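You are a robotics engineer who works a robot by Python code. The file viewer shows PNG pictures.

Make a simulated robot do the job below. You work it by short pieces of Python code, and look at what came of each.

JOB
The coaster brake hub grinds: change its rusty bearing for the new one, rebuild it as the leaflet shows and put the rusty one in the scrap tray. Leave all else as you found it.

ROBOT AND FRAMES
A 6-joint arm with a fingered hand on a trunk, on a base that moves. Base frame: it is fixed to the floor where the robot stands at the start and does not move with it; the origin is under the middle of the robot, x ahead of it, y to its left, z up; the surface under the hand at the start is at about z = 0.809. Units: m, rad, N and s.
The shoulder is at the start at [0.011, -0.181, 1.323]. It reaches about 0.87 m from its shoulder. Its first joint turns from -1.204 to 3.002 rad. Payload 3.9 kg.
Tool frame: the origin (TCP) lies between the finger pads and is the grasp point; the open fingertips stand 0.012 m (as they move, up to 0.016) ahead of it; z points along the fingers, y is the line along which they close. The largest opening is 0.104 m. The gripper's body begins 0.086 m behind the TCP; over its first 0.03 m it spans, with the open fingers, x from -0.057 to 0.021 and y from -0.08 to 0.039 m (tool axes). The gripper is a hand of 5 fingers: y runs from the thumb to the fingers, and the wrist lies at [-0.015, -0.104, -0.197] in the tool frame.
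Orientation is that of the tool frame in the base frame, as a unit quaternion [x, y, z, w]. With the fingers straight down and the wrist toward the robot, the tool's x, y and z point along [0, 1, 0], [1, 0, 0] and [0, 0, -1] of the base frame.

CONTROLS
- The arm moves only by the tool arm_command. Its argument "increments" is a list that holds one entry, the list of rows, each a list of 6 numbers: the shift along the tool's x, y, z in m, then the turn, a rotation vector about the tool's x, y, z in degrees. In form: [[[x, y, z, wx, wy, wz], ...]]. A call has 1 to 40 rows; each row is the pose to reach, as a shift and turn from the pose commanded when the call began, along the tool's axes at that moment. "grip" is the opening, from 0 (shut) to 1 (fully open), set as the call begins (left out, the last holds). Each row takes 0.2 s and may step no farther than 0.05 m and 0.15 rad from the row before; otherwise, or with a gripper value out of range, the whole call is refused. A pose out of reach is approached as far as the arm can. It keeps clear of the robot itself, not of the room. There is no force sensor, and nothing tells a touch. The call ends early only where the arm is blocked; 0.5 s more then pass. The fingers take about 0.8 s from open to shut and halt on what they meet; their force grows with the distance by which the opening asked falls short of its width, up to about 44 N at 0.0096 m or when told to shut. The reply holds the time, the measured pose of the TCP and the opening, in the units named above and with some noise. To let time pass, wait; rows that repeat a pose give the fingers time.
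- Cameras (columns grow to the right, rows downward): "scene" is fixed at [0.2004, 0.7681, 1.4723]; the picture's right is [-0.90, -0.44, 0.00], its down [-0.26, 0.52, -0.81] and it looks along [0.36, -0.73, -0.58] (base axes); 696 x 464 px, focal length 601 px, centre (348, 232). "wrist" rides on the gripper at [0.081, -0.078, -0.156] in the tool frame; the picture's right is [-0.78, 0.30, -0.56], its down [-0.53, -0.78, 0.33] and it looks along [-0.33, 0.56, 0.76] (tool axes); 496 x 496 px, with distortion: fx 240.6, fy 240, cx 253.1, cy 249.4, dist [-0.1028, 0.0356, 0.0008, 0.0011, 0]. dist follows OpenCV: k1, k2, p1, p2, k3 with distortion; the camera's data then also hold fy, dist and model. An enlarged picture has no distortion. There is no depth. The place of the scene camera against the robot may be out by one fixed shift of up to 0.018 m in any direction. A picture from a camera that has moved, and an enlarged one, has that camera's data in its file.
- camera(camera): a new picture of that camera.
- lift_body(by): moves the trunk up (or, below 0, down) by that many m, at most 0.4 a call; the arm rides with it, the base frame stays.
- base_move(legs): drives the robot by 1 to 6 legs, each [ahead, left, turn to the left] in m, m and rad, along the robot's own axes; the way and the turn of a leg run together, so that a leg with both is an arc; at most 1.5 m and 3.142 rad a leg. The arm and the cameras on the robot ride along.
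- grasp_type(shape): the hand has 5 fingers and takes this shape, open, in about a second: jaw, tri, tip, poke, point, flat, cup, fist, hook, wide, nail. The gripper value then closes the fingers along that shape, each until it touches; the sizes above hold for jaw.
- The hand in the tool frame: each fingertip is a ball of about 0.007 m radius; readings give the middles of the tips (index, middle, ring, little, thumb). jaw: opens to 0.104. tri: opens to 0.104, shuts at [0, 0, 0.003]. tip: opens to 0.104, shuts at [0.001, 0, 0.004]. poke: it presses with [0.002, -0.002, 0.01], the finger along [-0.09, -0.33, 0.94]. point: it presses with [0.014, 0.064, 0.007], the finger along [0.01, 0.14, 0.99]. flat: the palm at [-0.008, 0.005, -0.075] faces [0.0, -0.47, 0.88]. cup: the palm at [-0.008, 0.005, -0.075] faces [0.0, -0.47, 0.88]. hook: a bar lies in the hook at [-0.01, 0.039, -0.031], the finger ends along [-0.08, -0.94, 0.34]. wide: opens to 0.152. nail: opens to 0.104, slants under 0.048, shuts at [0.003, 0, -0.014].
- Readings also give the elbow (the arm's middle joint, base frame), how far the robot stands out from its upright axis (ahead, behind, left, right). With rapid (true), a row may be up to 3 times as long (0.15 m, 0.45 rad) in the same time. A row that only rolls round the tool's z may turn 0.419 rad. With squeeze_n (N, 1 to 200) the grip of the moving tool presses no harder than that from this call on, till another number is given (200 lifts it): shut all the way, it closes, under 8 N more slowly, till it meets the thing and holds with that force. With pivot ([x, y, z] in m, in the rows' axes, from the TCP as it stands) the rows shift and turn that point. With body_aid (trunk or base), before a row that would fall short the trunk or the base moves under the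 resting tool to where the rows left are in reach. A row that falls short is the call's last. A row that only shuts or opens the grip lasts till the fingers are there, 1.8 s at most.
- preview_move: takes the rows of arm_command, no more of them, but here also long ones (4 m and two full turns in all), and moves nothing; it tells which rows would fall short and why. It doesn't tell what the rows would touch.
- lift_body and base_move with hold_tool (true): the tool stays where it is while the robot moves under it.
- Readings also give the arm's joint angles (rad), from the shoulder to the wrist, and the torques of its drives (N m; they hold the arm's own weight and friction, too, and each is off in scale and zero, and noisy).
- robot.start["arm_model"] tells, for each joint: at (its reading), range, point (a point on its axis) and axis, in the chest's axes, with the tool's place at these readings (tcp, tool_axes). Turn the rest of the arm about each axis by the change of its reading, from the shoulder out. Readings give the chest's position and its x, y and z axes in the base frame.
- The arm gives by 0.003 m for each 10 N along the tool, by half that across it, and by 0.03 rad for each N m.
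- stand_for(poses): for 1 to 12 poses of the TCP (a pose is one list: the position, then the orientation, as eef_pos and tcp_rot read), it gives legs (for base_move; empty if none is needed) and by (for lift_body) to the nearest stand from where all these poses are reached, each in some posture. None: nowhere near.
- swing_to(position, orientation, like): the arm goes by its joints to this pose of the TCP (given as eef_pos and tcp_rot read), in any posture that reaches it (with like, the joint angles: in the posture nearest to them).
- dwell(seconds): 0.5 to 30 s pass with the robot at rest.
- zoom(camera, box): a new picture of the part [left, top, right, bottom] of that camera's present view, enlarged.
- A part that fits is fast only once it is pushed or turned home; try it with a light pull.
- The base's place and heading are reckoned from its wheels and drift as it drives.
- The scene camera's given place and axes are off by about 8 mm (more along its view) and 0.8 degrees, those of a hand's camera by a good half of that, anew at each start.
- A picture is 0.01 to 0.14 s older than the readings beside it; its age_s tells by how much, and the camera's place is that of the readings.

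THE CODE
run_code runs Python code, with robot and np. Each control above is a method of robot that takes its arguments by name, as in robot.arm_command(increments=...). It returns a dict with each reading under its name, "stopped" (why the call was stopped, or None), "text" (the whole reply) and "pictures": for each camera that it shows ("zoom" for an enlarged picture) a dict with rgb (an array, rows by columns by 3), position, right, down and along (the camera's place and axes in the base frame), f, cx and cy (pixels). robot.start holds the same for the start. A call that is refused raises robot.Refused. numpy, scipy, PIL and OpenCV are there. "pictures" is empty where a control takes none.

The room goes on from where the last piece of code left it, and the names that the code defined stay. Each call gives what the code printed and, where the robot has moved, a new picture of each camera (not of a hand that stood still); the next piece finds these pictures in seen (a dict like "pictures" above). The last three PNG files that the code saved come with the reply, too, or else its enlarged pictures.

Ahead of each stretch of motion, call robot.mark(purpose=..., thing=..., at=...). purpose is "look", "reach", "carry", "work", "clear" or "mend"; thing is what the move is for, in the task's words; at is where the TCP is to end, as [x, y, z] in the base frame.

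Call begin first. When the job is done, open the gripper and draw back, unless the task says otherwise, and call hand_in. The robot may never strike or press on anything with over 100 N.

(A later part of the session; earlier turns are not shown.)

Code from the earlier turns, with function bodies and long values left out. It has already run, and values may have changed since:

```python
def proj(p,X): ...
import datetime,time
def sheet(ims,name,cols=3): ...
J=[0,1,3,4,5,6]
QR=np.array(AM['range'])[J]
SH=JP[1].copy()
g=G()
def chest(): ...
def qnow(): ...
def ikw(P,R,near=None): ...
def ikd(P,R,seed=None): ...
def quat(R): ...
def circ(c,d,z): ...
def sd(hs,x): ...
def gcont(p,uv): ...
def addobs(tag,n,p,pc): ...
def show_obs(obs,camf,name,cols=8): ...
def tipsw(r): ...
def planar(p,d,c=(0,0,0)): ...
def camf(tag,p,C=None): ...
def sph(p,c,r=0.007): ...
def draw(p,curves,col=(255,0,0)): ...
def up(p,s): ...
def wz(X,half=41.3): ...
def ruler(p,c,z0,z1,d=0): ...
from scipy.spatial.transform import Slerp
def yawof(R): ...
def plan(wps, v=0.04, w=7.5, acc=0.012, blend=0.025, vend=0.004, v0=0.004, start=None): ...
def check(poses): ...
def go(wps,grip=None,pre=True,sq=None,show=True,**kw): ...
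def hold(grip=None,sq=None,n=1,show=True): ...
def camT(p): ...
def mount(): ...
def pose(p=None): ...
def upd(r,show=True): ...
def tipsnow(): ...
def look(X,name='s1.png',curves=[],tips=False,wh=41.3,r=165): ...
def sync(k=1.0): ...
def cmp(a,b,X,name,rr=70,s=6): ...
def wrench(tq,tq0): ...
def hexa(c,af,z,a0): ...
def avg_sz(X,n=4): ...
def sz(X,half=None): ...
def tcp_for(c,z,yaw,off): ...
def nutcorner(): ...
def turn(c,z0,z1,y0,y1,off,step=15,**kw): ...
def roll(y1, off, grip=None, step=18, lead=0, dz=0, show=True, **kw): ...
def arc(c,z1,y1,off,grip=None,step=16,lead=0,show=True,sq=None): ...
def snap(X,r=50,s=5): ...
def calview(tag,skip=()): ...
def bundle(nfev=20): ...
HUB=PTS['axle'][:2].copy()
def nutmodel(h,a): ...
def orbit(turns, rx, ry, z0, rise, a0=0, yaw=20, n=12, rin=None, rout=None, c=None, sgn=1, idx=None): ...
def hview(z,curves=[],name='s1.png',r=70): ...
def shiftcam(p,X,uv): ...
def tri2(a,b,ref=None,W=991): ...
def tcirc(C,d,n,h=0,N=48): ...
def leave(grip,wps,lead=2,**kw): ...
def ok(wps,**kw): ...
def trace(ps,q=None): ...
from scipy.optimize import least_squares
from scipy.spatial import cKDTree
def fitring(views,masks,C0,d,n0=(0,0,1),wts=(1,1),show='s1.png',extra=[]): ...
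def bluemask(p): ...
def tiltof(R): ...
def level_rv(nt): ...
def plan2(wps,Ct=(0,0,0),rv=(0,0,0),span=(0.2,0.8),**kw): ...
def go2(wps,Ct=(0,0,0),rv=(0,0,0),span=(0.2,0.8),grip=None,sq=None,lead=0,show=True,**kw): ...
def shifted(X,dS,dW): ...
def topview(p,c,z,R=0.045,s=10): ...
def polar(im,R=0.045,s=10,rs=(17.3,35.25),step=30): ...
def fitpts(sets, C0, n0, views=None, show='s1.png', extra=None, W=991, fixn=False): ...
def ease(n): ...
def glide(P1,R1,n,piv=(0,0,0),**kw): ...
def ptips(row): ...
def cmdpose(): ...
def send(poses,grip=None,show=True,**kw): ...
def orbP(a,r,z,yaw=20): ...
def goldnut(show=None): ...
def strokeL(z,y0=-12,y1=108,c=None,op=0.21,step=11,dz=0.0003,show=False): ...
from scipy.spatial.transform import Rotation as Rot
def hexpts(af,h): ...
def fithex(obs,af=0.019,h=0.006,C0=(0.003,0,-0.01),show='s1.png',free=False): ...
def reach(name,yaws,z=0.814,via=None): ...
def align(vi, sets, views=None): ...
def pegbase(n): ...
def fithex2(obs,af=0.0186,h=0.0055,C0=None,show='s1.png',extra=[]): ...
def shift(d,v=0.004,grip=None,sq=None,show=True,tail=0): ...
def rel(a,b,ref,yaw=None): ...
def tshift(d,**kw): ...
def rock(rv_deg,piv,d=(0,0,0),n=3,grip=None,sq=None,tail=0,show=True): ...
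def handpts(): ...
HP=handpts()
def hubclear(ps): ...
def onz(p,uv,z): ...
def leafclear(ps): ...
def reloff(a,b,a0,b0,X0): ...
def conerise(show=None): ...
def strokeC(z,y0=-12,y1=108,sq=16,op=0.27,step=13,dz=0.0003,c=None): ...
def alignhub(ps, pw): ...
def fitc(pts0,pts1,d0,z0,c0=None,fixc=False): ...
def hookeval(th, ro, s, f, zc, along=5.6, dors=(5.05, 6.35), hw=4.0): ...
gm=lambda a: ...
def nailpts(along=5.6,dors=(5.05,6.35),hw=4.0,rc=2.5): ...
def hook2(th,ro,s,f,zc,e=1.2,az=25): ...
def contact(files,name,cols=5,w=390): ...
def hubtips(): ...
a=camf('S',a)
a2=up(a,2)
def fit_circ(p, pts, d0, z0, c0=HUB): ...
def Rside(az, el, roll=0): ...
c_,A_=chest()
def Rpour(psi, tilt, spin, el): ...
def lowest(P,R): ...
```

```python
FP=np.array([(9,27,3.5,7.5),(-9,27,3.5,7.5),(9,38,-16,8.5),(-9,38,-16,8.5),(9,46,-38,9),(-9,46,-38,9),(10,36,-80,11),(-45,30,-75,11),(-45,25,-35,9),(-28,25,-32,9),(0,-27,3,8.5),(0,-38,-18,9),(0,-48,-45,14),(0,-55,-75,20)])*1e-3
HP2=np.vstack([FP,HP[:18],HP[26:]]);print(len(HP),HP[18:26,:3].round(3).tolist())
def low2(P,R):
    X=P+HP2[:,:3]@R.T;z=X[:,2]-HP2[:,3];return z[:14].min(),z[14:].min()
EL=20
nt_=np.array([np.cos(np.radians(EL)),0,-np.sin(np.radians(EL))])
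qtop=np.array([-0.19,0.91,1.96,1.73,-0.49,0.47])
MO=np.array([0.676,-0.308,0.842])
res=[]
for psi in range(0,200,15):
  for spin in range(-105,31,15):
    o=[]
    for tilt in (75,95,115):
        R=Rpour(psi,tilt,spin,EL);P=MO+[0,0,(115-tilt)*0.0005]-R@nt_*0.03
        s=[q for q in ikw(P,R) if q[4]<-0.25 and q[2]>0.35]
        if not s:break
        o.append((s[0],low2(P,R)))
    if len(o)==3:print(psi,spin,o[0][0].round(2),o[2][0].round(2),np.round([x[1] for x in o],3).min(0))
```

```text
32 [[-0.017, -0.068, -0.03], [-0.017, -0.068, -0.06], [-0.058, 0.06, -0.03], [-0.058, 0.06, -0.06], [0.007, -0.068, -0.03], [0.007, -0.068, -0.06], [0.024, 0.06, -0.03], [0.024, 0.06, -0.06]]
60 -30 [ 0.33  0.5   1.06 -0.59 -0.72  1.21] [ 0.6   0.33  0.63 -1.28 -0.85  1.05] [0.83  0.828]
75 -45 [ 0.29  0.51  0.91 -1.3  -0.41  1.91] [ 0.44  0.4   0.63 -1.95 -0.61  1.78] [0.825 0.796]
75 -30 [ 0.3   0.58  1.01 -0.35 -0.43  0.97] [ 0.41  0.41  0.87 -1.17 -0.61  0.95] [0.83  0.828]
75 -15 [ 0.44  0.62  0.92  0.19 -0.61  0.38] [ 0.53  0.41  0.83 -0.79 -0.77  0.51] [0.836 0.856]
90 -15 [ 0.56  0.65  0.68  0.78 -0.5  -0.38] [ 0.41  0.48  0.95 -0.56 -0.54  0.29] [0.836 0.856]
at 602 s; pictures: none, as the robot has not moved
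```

```python
from scipy.interpolate import BSpline
def path6(keys,v=0.035,w=7.0,acc=0.010,v0=0.004,vend=0.004,start=None,deg=2):
    # keys: (P,R) control poses of a smooth curve from the commanded pose to the last key
    K=[start or (g.P,g.R)]+list(keys);k=min(deg,len(K)-1);n=len(K)
    Qs=[Rot.from_matrix(R).as_quat() for P,R in K]
    for i in range(1,n):
        if Qs[i]@Qs[i-1]<0:Qs[i]=-Qs[i]
    C=np.c_[np.array([P for P,R in K]),np.array(Qs)]
    kn=np.r_[[0]*k,np.linspace(0,1,n-k+1),[1]*k];u=np.linspace(0,1,1500);X=BSpline(kn,C,k)(u)
    Rr=Rot.from_quat(X[:,3:]);dr=np.degrees((Rr[1:]*Rr[:-1].inv()).magnitude())
    ds=np.maximum(np.maximum(np.linalg.norm(np.diff(X[:,:3],axis=0),axis=1),dr*v/w),1e-9)
    vs=np.full(len(u),v);vs[0]=v0;vs[-1]=vend
    for i in range(1,len(vs)):vs[i]=min(vs[i],np.sqrt(vs[i-1]**2+2*acc*ds[i-1]))
    for i in range(len(vs)-2,-1,-1):vs[i]=min(vs[i],np.sqrt(vs[i+1]**2+2*acc*ds[i]))
    tt=np.r_[0,np.cumsum(ds*2/(vs[1:]+vs[:-1]))];m=max(1,int(np.ceil(tt[-1]-1e-6)))
    uu=np.interp(np.linspace(0,tt[-1],m+1)[1:],tt,u);X=BSpline(kn,C,k)(uu)
    return [(x[:3],Rot.from_quat(x[3:]).as_matrix()) for x in X]
def run6(ps,grip=None,sq=None,lead=0,tail=0,show=True):
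    c=check(ps)
    if c and 'row' in str(c)[:6]:print('PREVIEW',c,trace(ps)[:3]);raise RuntimeError('short')
    return send([(g.P,g.R)]*lead+ps+[ps[-1]]*tail,grip,show,**({'squeeze_n':sq} if sq else {}))
AZ=92;RG=Rside(AZ,EL);CT=np.array([0,0,0.0035])
XS=np.r_[HUB,0.8895]
PG_=XS-RG@CT
pre=PG_-RG[:,2]*0.058
sl=Slerp([0,1],Rot.from_matrix([g.R,RG]))
keys=[(g.P+[0,0,0.028],g.R),(np.array([0.516,-0.020,0.940]),sl(0.35).as_matrix()),(np.array([0.516,-0.042,0.930]),sl(0.8).as_matrix()),(pre,RG)]
ps=path6(keys);print(len(ps),trace(ps)[:3],check(ps))
NT=np.array([(1,26,-14,8),(1,-25,-15,9),(0,44,-22,8),(0,-46,-22,9),(-9,-4,-47,8),(-9,0,-30,8),(-9,25,-28,8),(-25,22,-30,8),(-40,22,-38,8)])*1e-3
for P,R in ps:
    X=P+NT[:,:3]@R.T;rr=np.linalg.norm(X[:,:2]-HUB,axis=1)
    d=[(np.hypot(np.maximum(rr-R_,0),np.maximum(X[:,2]-zt,0))-NT[:,3]).min() for R_,zt in((0.032,0.9135),(0.025,0.9197),(0.005,0.970))]
    print(P.round(3),(np.array(d)*1e3).round(1),np.round(low2(P,R),3))
```

```text
13 (np.float64(9.68535496386696e-05), np.float64(0.19620518024671396), np.float64(0.7360060892086656)) None
[0.513 0.014 0.915] [ 5.5 -0.6  1.6] [0.901 0.992]
[0.514 0.01  0.929] [20.1 13.9  7.5] [0.915 1.004]
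[0.514 0.001 0.936] [27.2 21.3 16.1] [0.922 1.005]
[ 0.515 -0.008  0.938] [29.5 25.  22.8] [0.923 0.998]
[ 0.516 -0.016  0.938] [31.3 28.4 30.5] [0.923 0.989]
[ 0.516 -0.023  0.937] [33.1 31.9 38. ] [0.922 0.977]
[ 0.516 -0.029  0.936] [34.8 35.1 44.8] [0.92  0.964]
[ 0.516 -0.034  0.933] [36.3 37.9 50.8] [0.916 0.95 ]
[ 0.516 -0.037  0.929] [36.8 39.9 55.8] [0.906 0.934]
[ 0.515 -0.04   0.924] [36.5 41.  59.4] [0.894 0.917]
[ 0.515 -0.041  0.918] [35.8 41.6 61.4] [0.883 0.902]
[ 0.515 -0.041  0.913] [35.2 41.8 61.8] [0.875 0.891]
[ 0.515 -0.041  0.911] [34.9 41.8 61.8] [0.871 0.886]
at 602 s; pictures: scene, wrist
```

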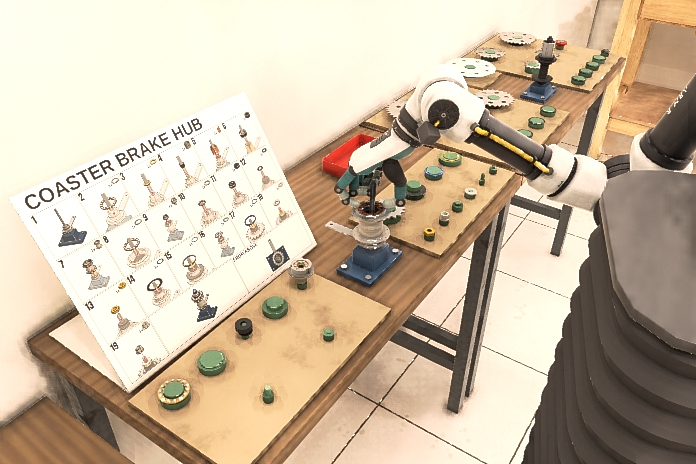

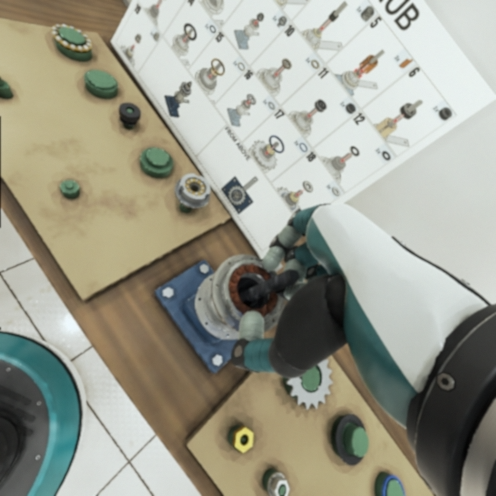

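```python
robot.mark(purpose='reach',thing='hub shell with the rusty bearing',at=pre.round(4).tolist())
run6(ps)
upd(robot.grasp_type(shape='tri'))
look(XS,'s1.png',r=220,wh=55)
```

```text
t 605.0  pos [ 0.5133 -0.0426  0.9124] yaw 1.9 err [-1.2 -1.8  1.9] [ 0.04 -0.14 -0.09] w 0.0344 tq [5.04, 16.66, 5.22, 0.78, 0.0, -0.17] tips [[2.4, 24.2, -12.6], [-9.0, -4.3, -46.9], [1.6, -23.6, -14.7]]
t 605.9  pos [ 0.5134 -0.0425  0.9124] yaw 1.9 err [-1.1 -1.7  1.9] [ 0.02 -0.13 -0.06] w 0.0976 tq [4.52, 17.24, 5.12, 0.73, 0.1, -0.1] tips [[8.3, 58.1, 3.1], [-8.9, 55.9, 4.2], [0.8, -58.7, 1.0]]
at 606 s; pictures: scene, wrist, s1.png
```

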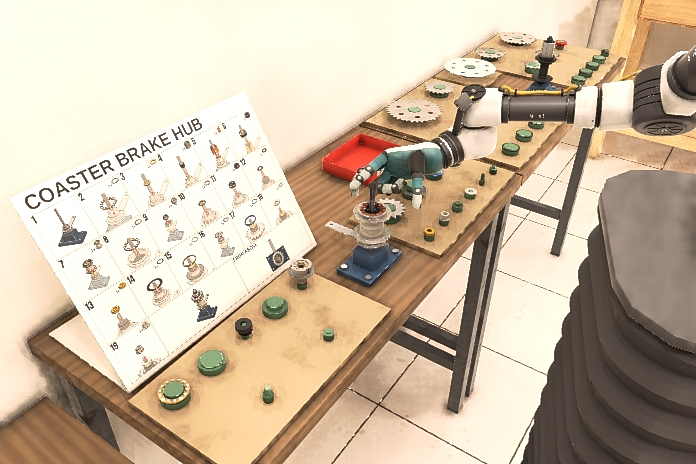

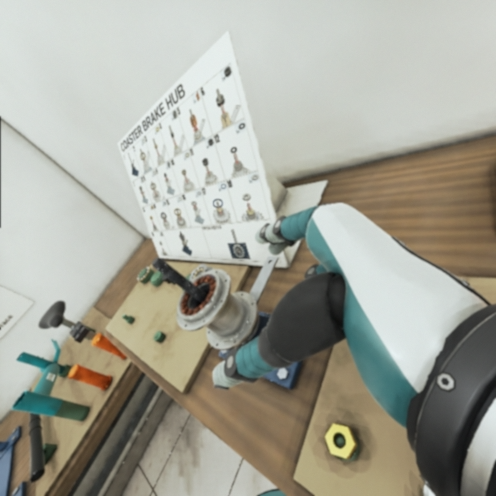

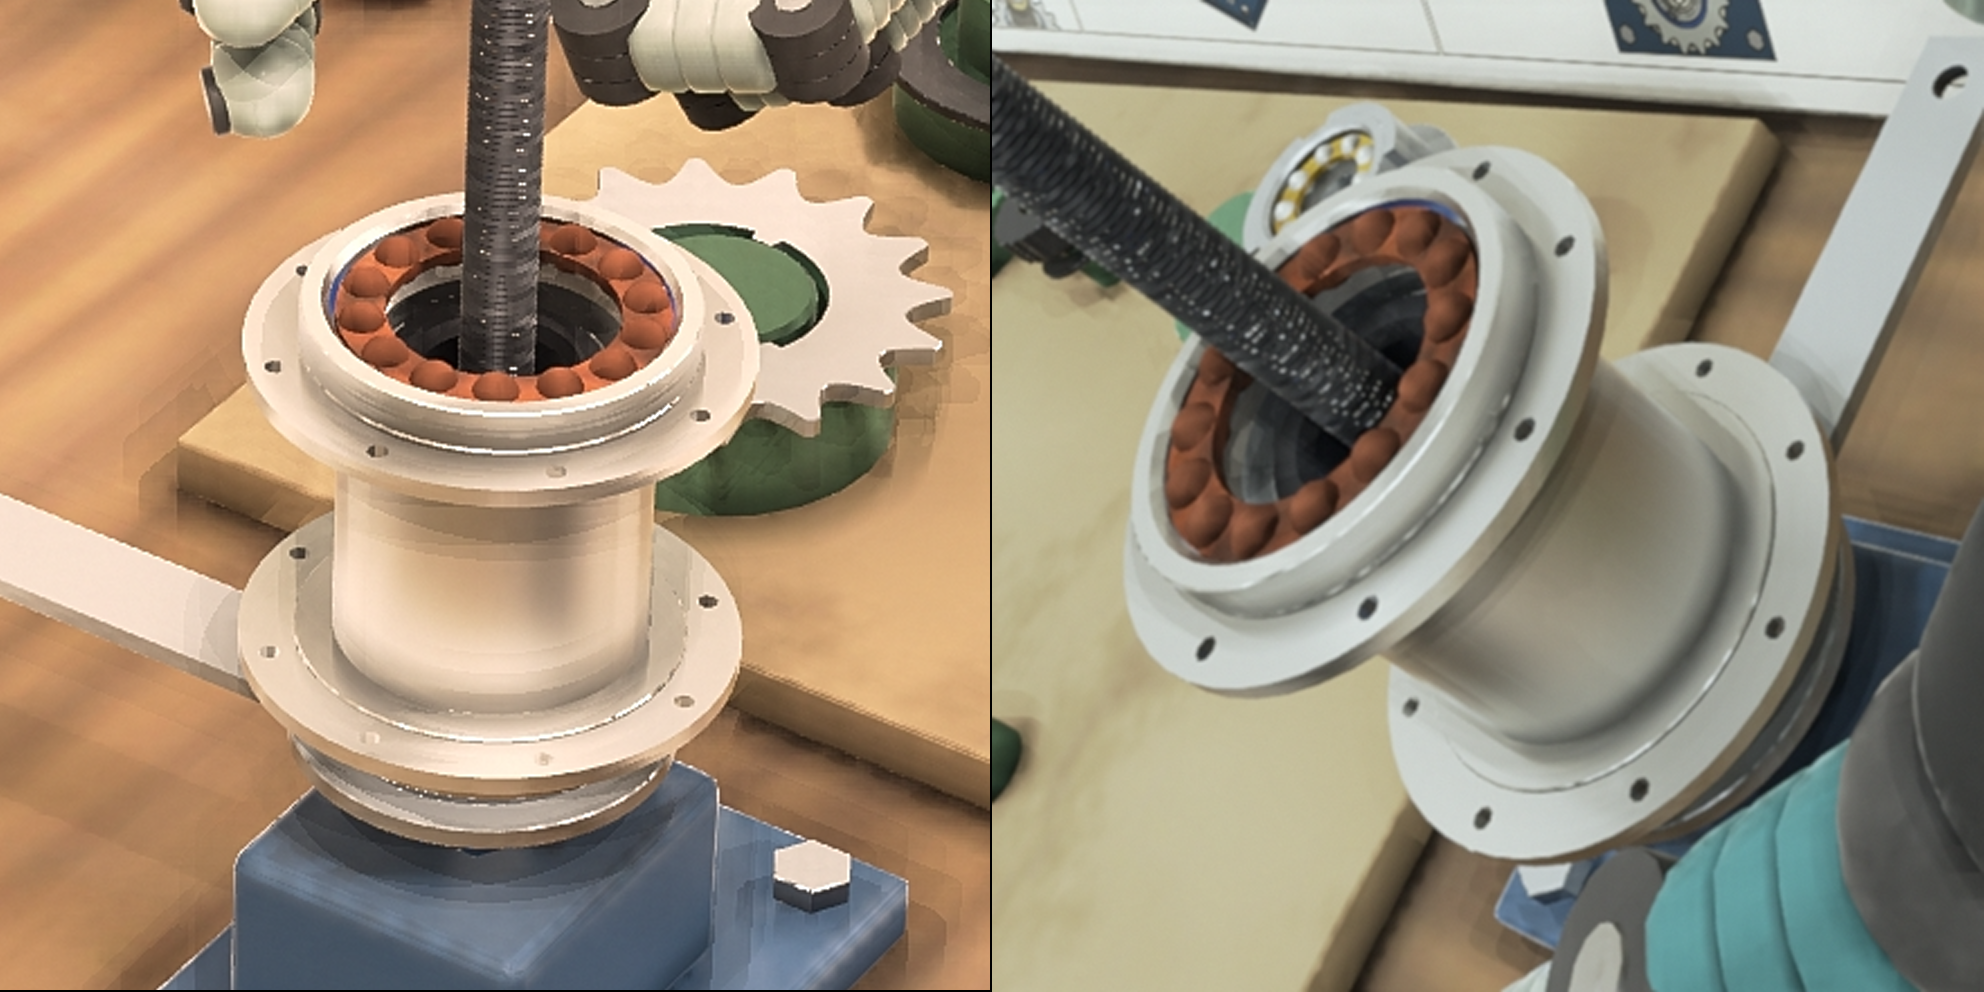

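```python
def shellcurves(C=None,n=(0,0,1)):
    # C: centre of the barrel (z=0.890 when seated)
    C=np.r_[HUB,0.890] if C is None else np.array(C)
    return [tcirc(C,d,n,h,N=72) for d,h in((0.0497,0.0292),(0.0642,0.0228),(0.0642,-0.0205),(0.0398,-0.0192))]
sheet([draw(p,shellcurves()) for p in g.views],'s2.png')
```

```text
at 606 s; pictures: s2.png
```

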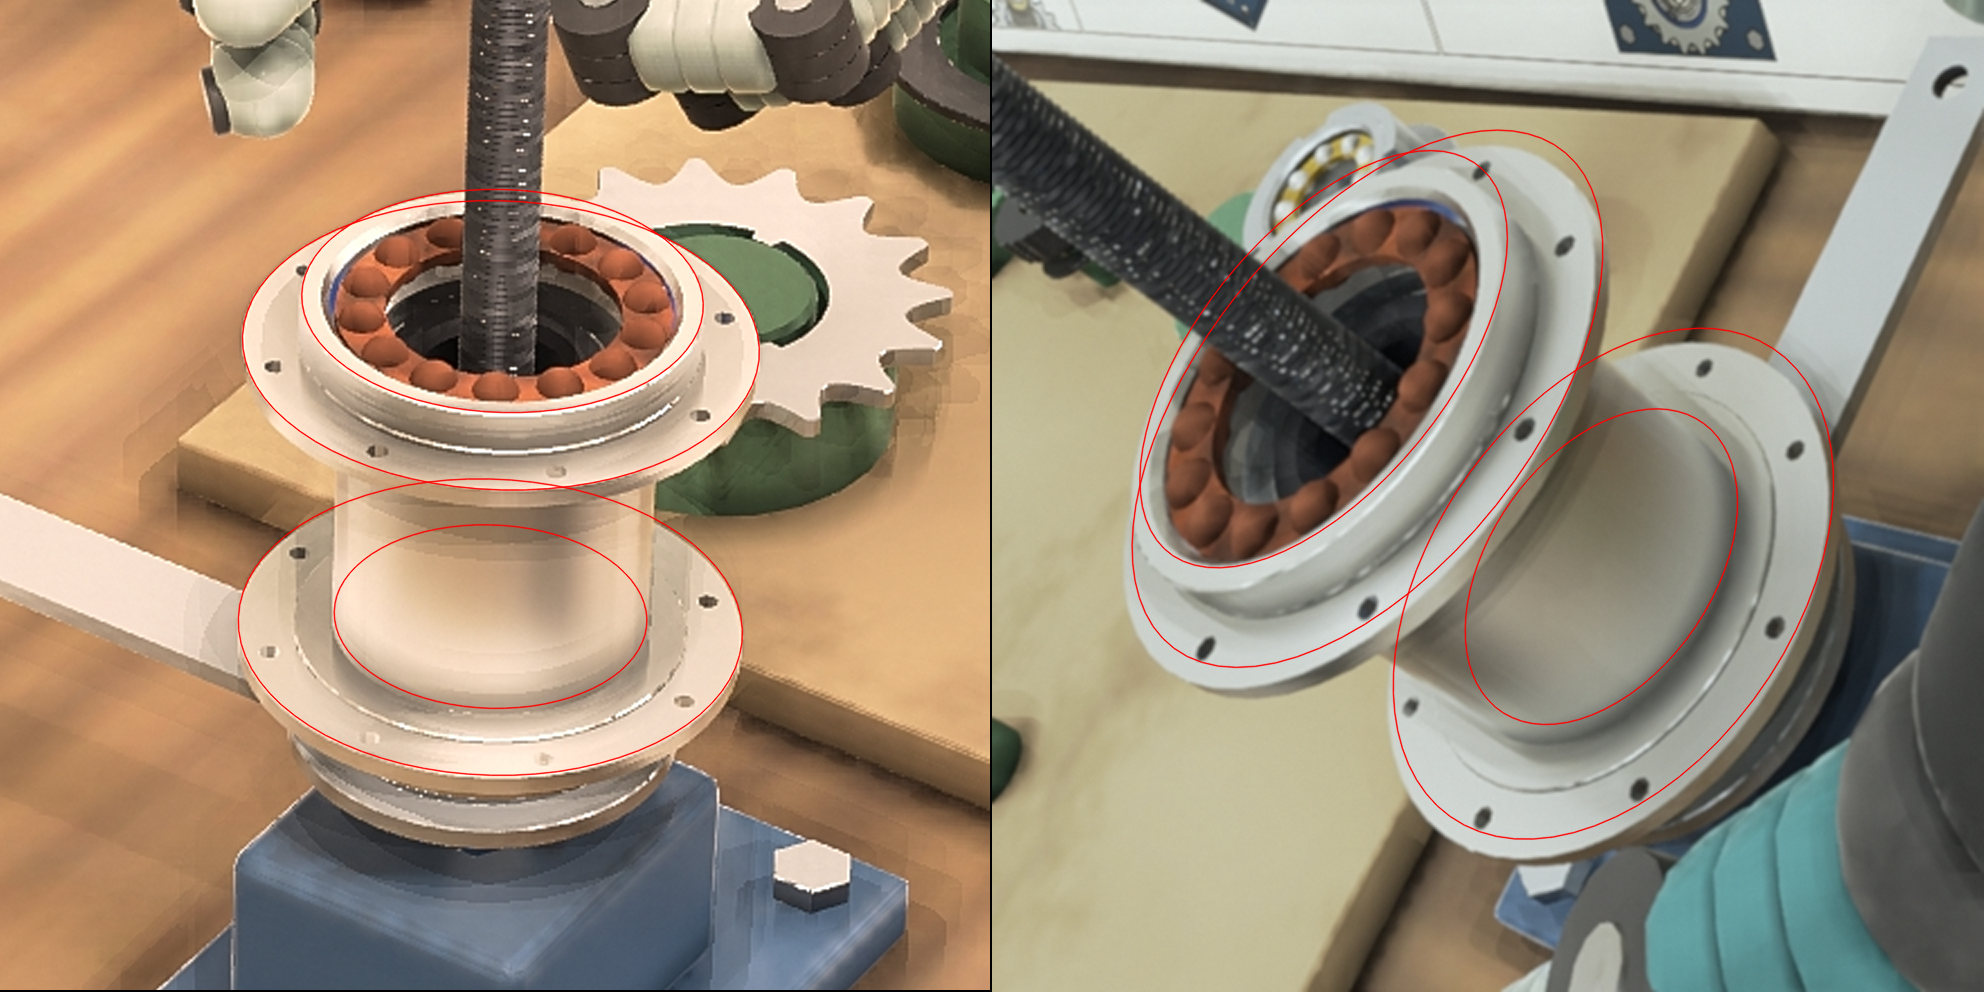

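```python
Pg=PG_+np.array([-0.0003,0.0006,-0.0010])
robot.mark(purpose='reach',thing='hub shell with the rusty bearing',at=Pg.round(4).tolist())
ps=path6([(Pg+np.array([0.001,-0.025,0.003]),RG),(Pg,RG)],v=0.02,acc=0.005,vend=0.002)
print(len(ps))
run6(ps,grip=0.70,sq=12)
def tipsrel(C=None):
    C=np.r_[HUB,0.890] if C is None else C
    T=(tipsnow()-C)*1e3;print('tips rel',T.round(1).tolist());return T
tipsrel()
look(XS,'s1.png',curves=shellcurves(),tips=True,r=230,wh=70)
```

```text
6
t 607.5  pos [0.5114 0.0156 0.892 ] yaw 2.0 err [-0.9  1.3  2.3] [ 0.03 -0.12 -0.04] w 0.0725 tq [5.06, 13.41, 6.1, 0.51, 0.26, -0.13] tips [[9.1, 43.5, 3.3], [-9.6, 43.3, 4.0], [-0.1, -44.3, 2.5]]
tips rel [[42.2, 6.4, 9.5], [42.2, 0.6, -8.3], [-6.4, -61.5, -3.1], [-5.5, -72.1, -10.3], [-45.4, -0.5, 0.9]]
at 608 s; pictures: scene, wrist, s1.png
```

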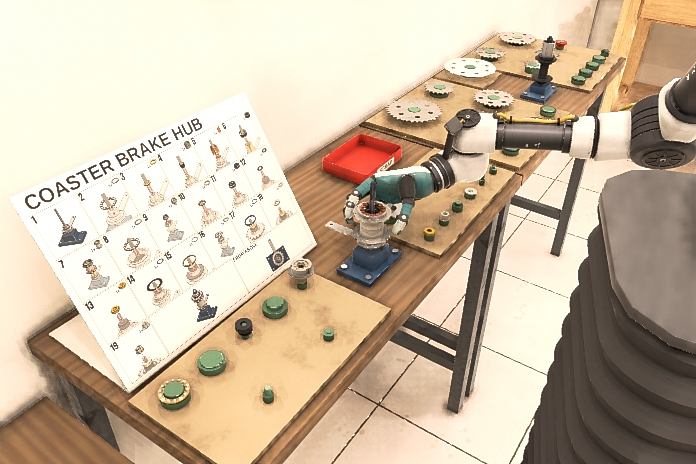

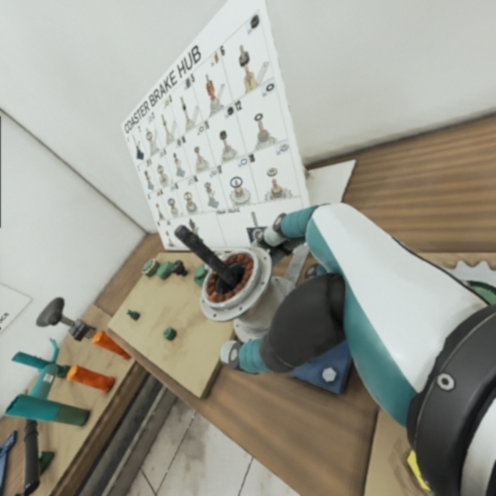

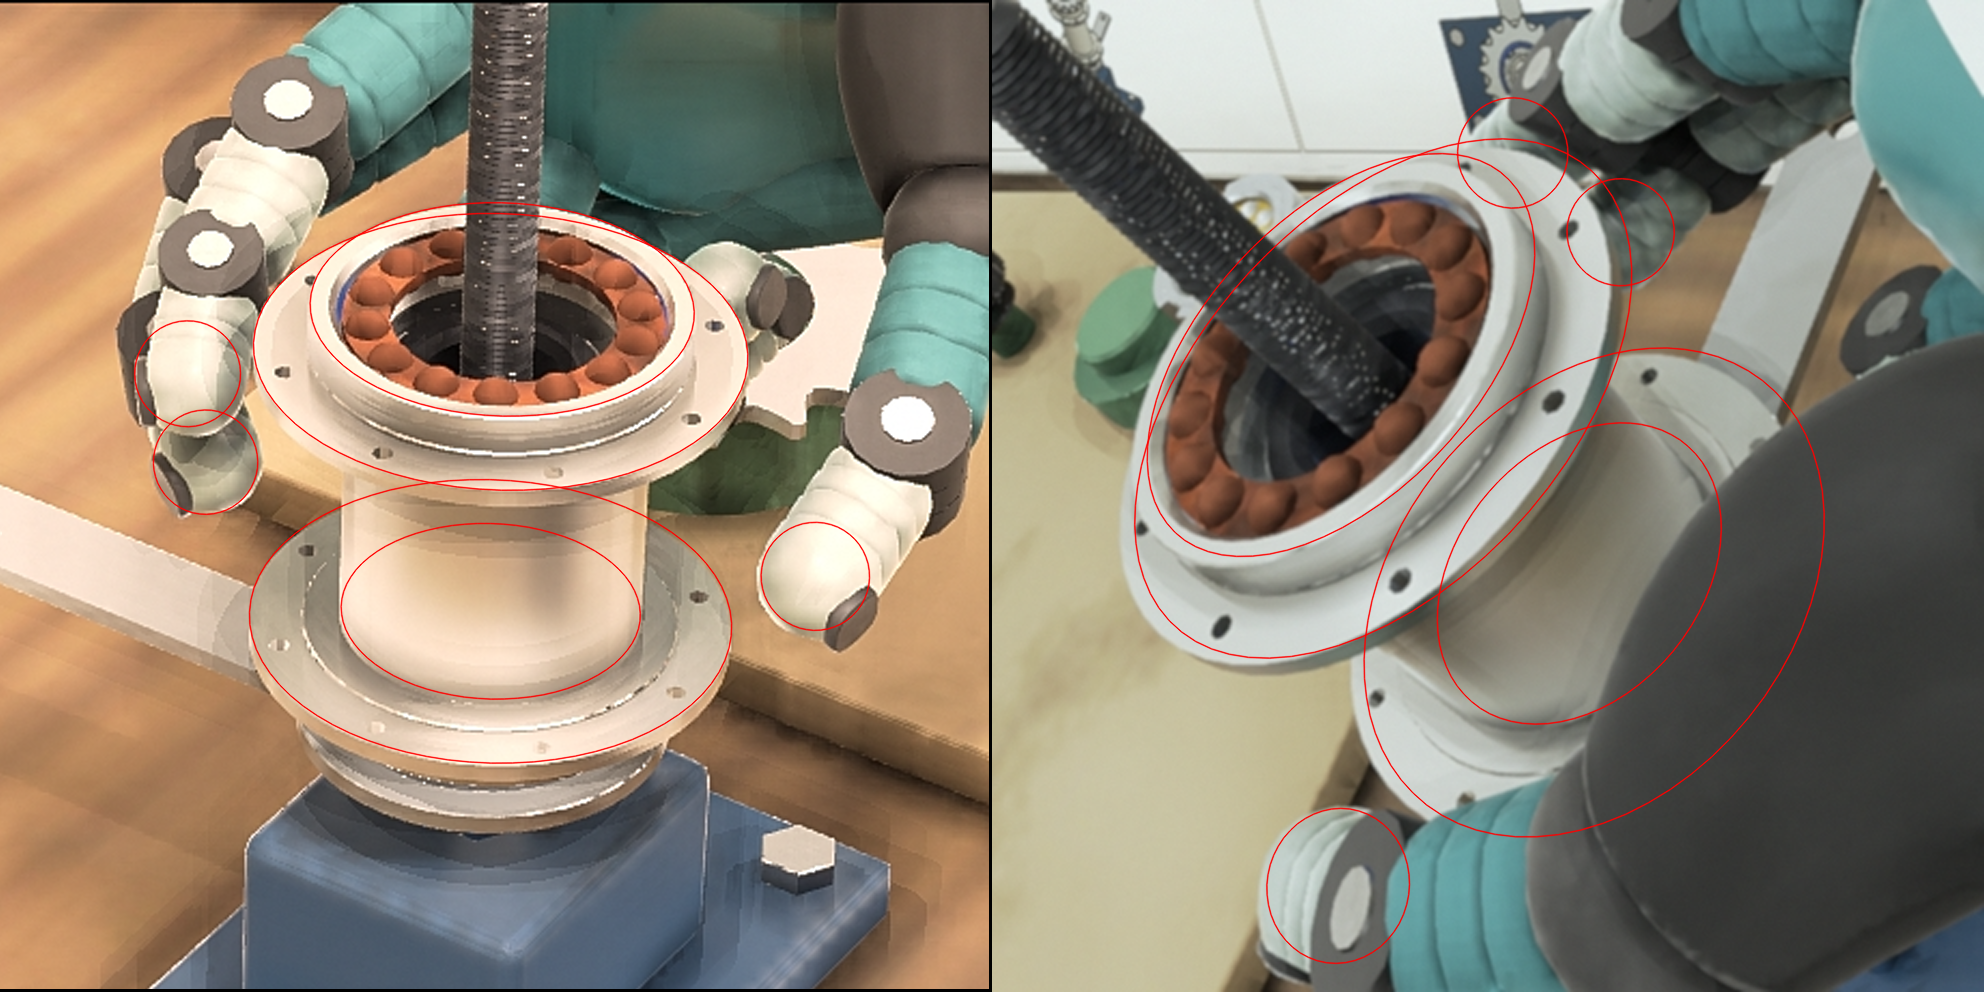

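```python
d=np.array([0.0005,-0.0012,-0.0018])
robot.mark(purpose='reach',thing='hub shell with the rusty bearing',at=(g.P+d).round(4).tolist())
shift(d,v=0.003,grip=0.56,sq=14)
hold(0,14,n=2)
tipsrel();print(g.r['joint torques'])
look(XS,'s1.png',curves=shellcurves(),tips=True,r=230,wh=70)
```

```text
t 608.2  pos [0.5125 0.0139 0.8898] yaw 2.0 err [-0.3  0.8  1.9] [ 0.   -0.26 -0.04] w 0.0597 tq [4.79, 13.65, 6.61, 0.49, 0.16, -0.1] tips [[9.5, 37.2, 3.8], [-9.4, 37.3, 3.7], [-0.3, -36.9, 2.8]]
t 610.2  pos [0.513  0.0142 0.8899] yaw 2.0 err [0.2 1.1 2. ] [-0.01 -0.26 -0.05] w 0.0343 tq [3.99, 14.32, 5.83, 0.5, -0.2, -0.22] tips [[8.7, 23.5, 4.2], [-9.1, 24.5, 3.5], [-0.4, -25.1, 2.5]]
tips rel [[23.7, 5.0, 6.7], [25.0, -1.7, -9.8], [-3.9, -70.5, -2.5], [-4.6, -79.6, -10.8], [-24.7, -1.4, -1.5]]
[3.99, 14.32, -0.78, 5.83, 0.5, -0.2, -0.22]
at 610 s; pictures: scene, wrist, s1.png
```

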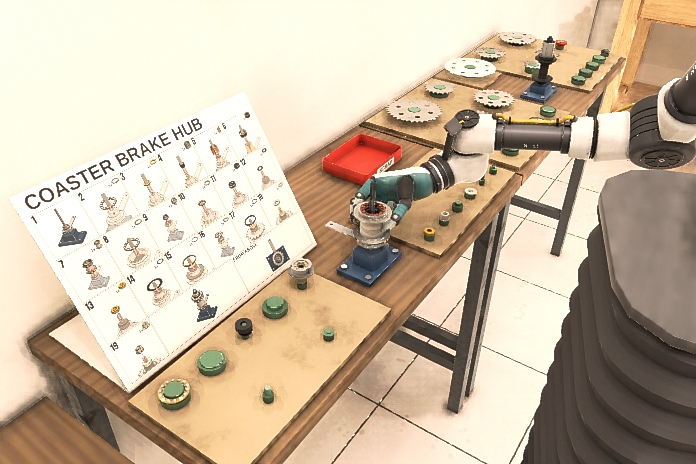

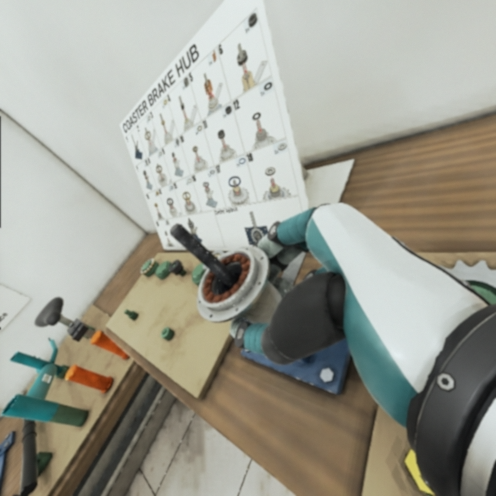

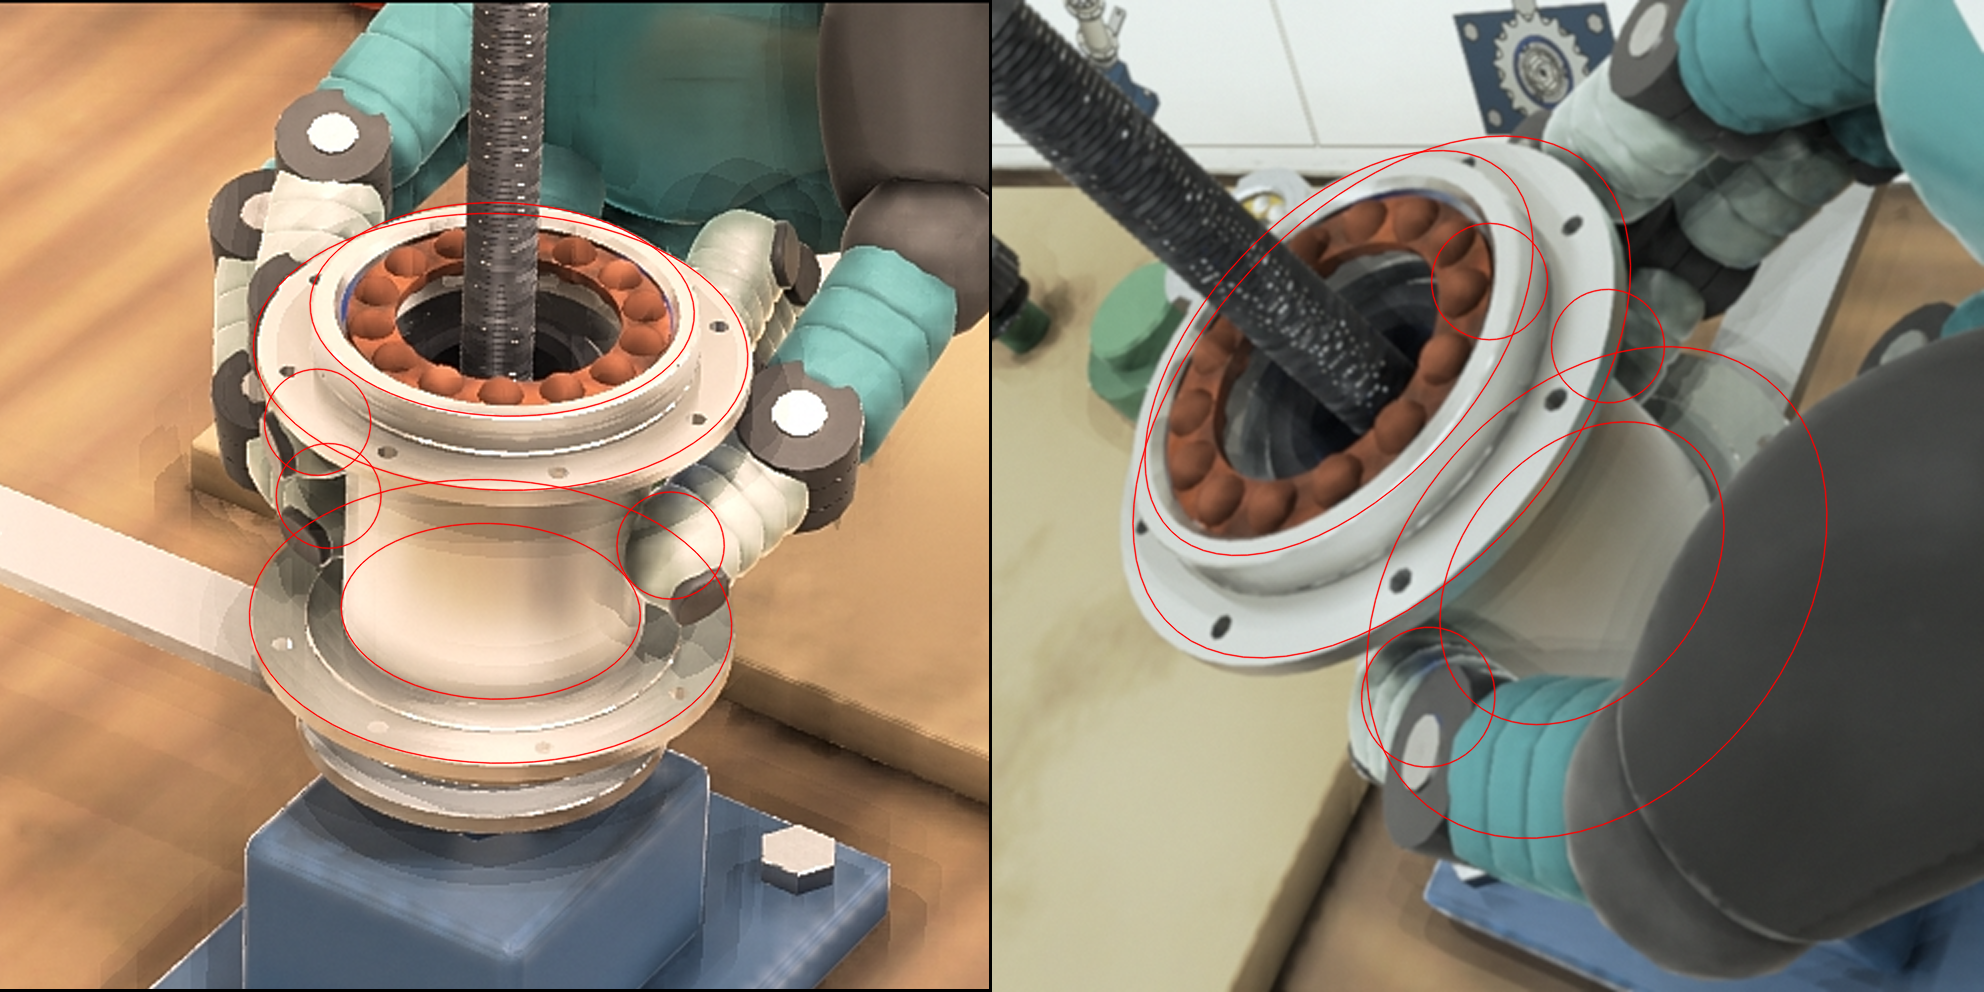

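```python
SEAT=dict(cmd=g.P.copy(),meas=g.mP.copy(),R=g.R.copy(),mR=g.mR.copy(),views=list(g.views))
robot.mark(purpose='carry',thing='hub shell with the rusty bearing',at=(g.P+[0.0007,0,0.016]).round(4).tolist())
shift([0.0007,0.0002,0.016],v=0.003)
def shellnow():return np.r_[HUB,0.890+g.mP[2]-SEAT['meas'][2]]
print(g.r['joint torques'])
look(XS,'s1.png',curves=shellcurves(shellnow())[:3],r=230,wh=70)
```

```text
t 611.9  pos [0.5127 0.0141 0.9061] yaw 1.9 err [-0.9  0.8  2.2] [ 0.   -0.04 -0.09] w 0.0341 tq [6.04, 13.83, 7.21, 1.12, 0.4, -0.06] tips [[8.7, 23.5, 4.2], [-9.1, 24.5, 3.5], [-0.7, -24.8, 2.9]]
[6.04, 13.83, -0.58, 7.21, 1.12, 0.4, -0.06]
at 612 s; pictures: scene, wrist, s1.png
```

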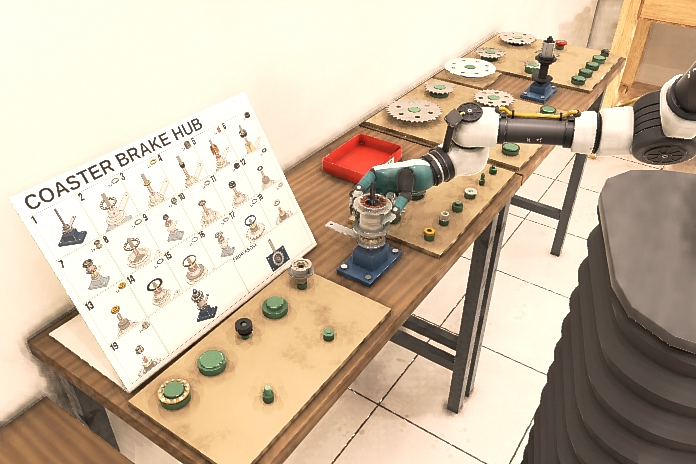

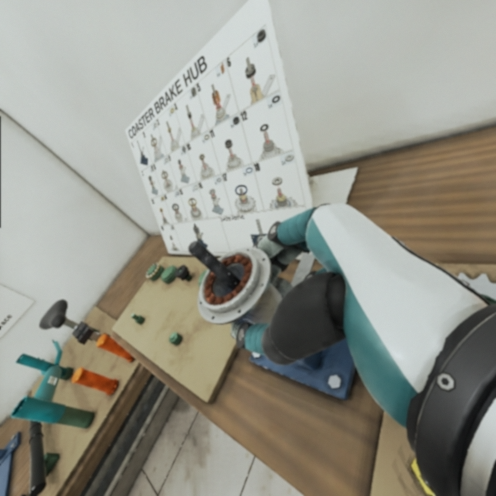

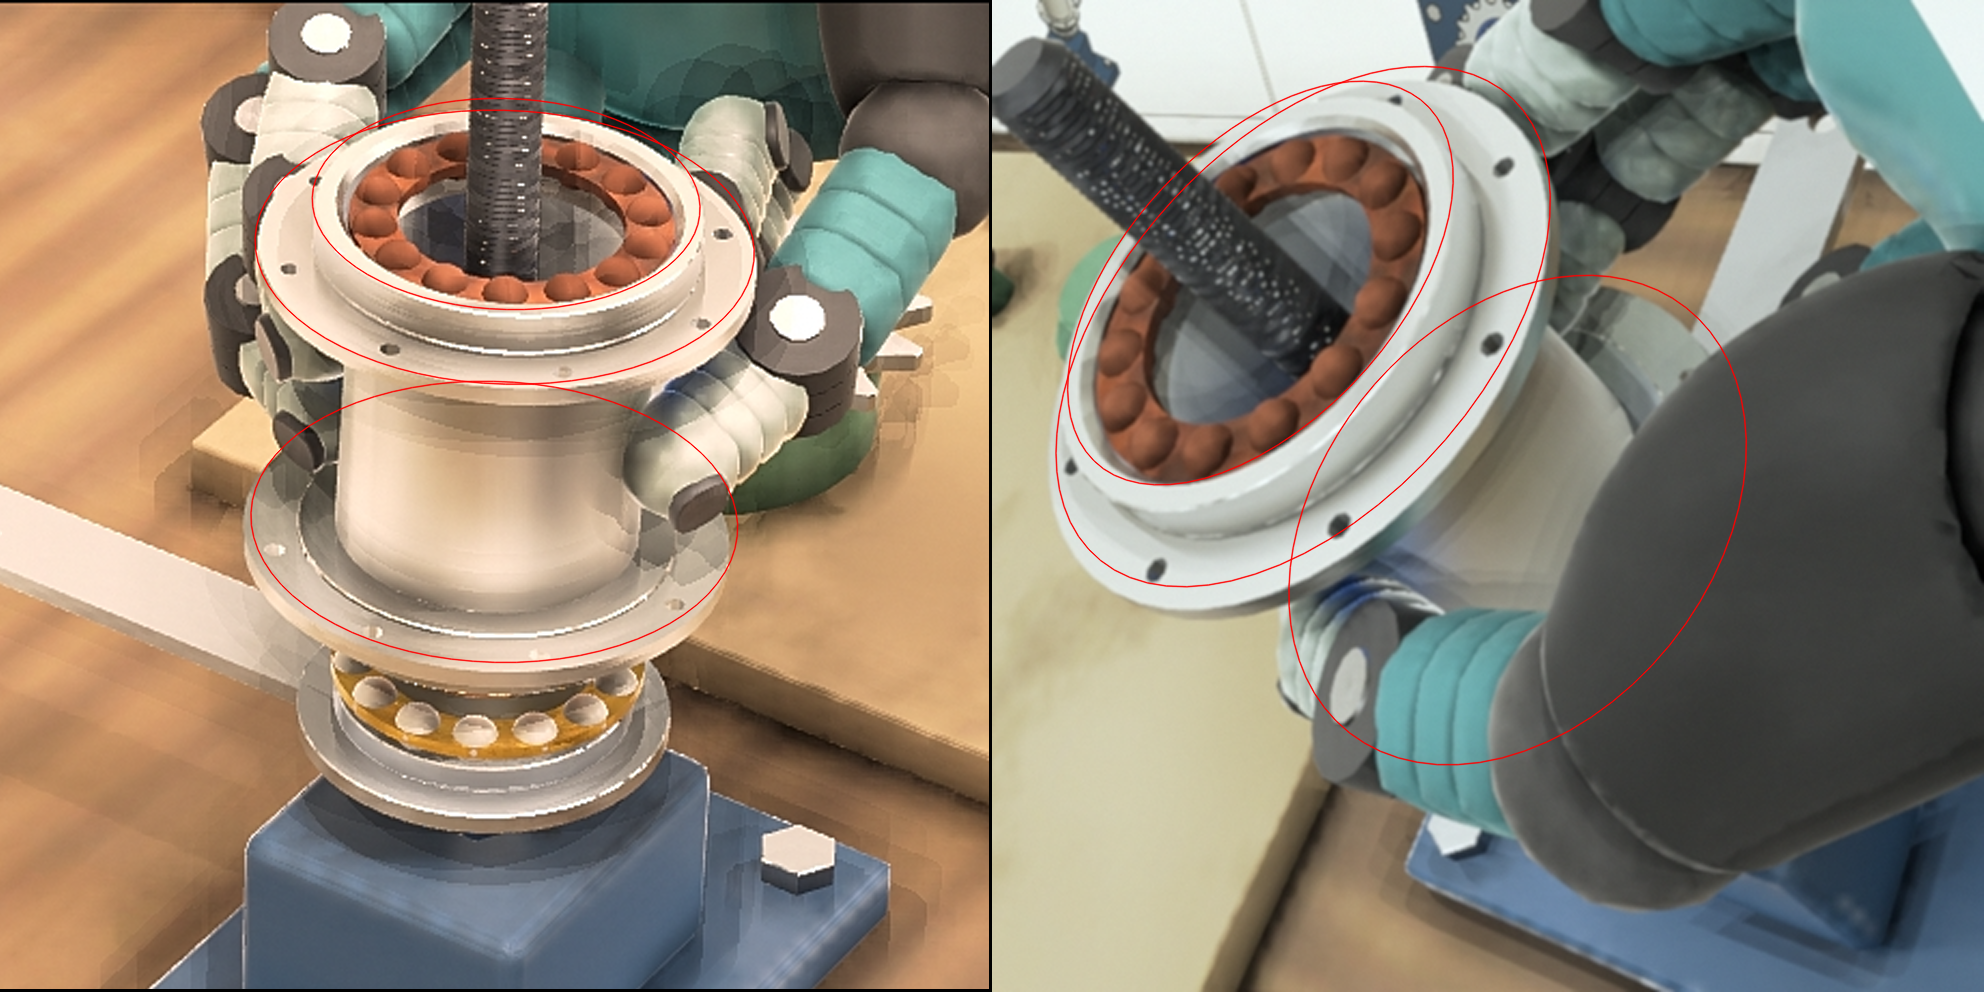

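```python
def turnlift(dz,rvw=(0,0,0),piv=None,d=(0,0,0),v=0.006,nturn=3,**kw):
    piv=g.P if piv is None else np.array(piv);d=np.array(d,float)
    n=max(nturn,int(np.ceil(abs(dz)/v)));t=np.arange(1,n+1)/n;s=0.6*t+0.4*(0.5-0.5*np.cos(t*np.pi));ps=[]
    for i in range(n):
        a=min(1,(i+1)/nturn);Q=Rot.from_rotvec(np.radians(rvw)*a).as_matrix()
        ps.append((piv+Q@(g.P-piv)+d*a+[0,0,dz*s[i]],Q@g.R))
    return run6(ps,**kw)
robot.mark(purpose='carry',thing='hub shell with the rusty bearing',at=(g.P+[0,0,0.050]).round(4).tolist())
turnlift(0.050,np.array([-0.44,0.9,0])*1.1,piv=shellnow()+[0,0,0.020],v=0.005)
print(g.r['joint torques'])
look(np.r_[HUB,0.915],'s1.png',curves=shellcurves(shellnow()-[0,0,0.001])[:3],r=230,wh=80)
```

```text
t 614.2  pos [0.5122 0.0133 0.9561] yaw 2.0 err [-0.9  0.2  2.2] [ 0.16  0.11 -0.03] w 0.0341 tq [4.98, 15.27, 7.04, 0.6, 1.0, -0.03] tips [[8.7, 23.5, 4.2], [-9.1, 24.5, 3.5], [-0.3, -25.9, 3.1]]
[4.98, 15.27, -0.71, 7.04, 0.6, 1.0, -0.03]
at 614 s; pictures: scene, wrist, s1.png
```

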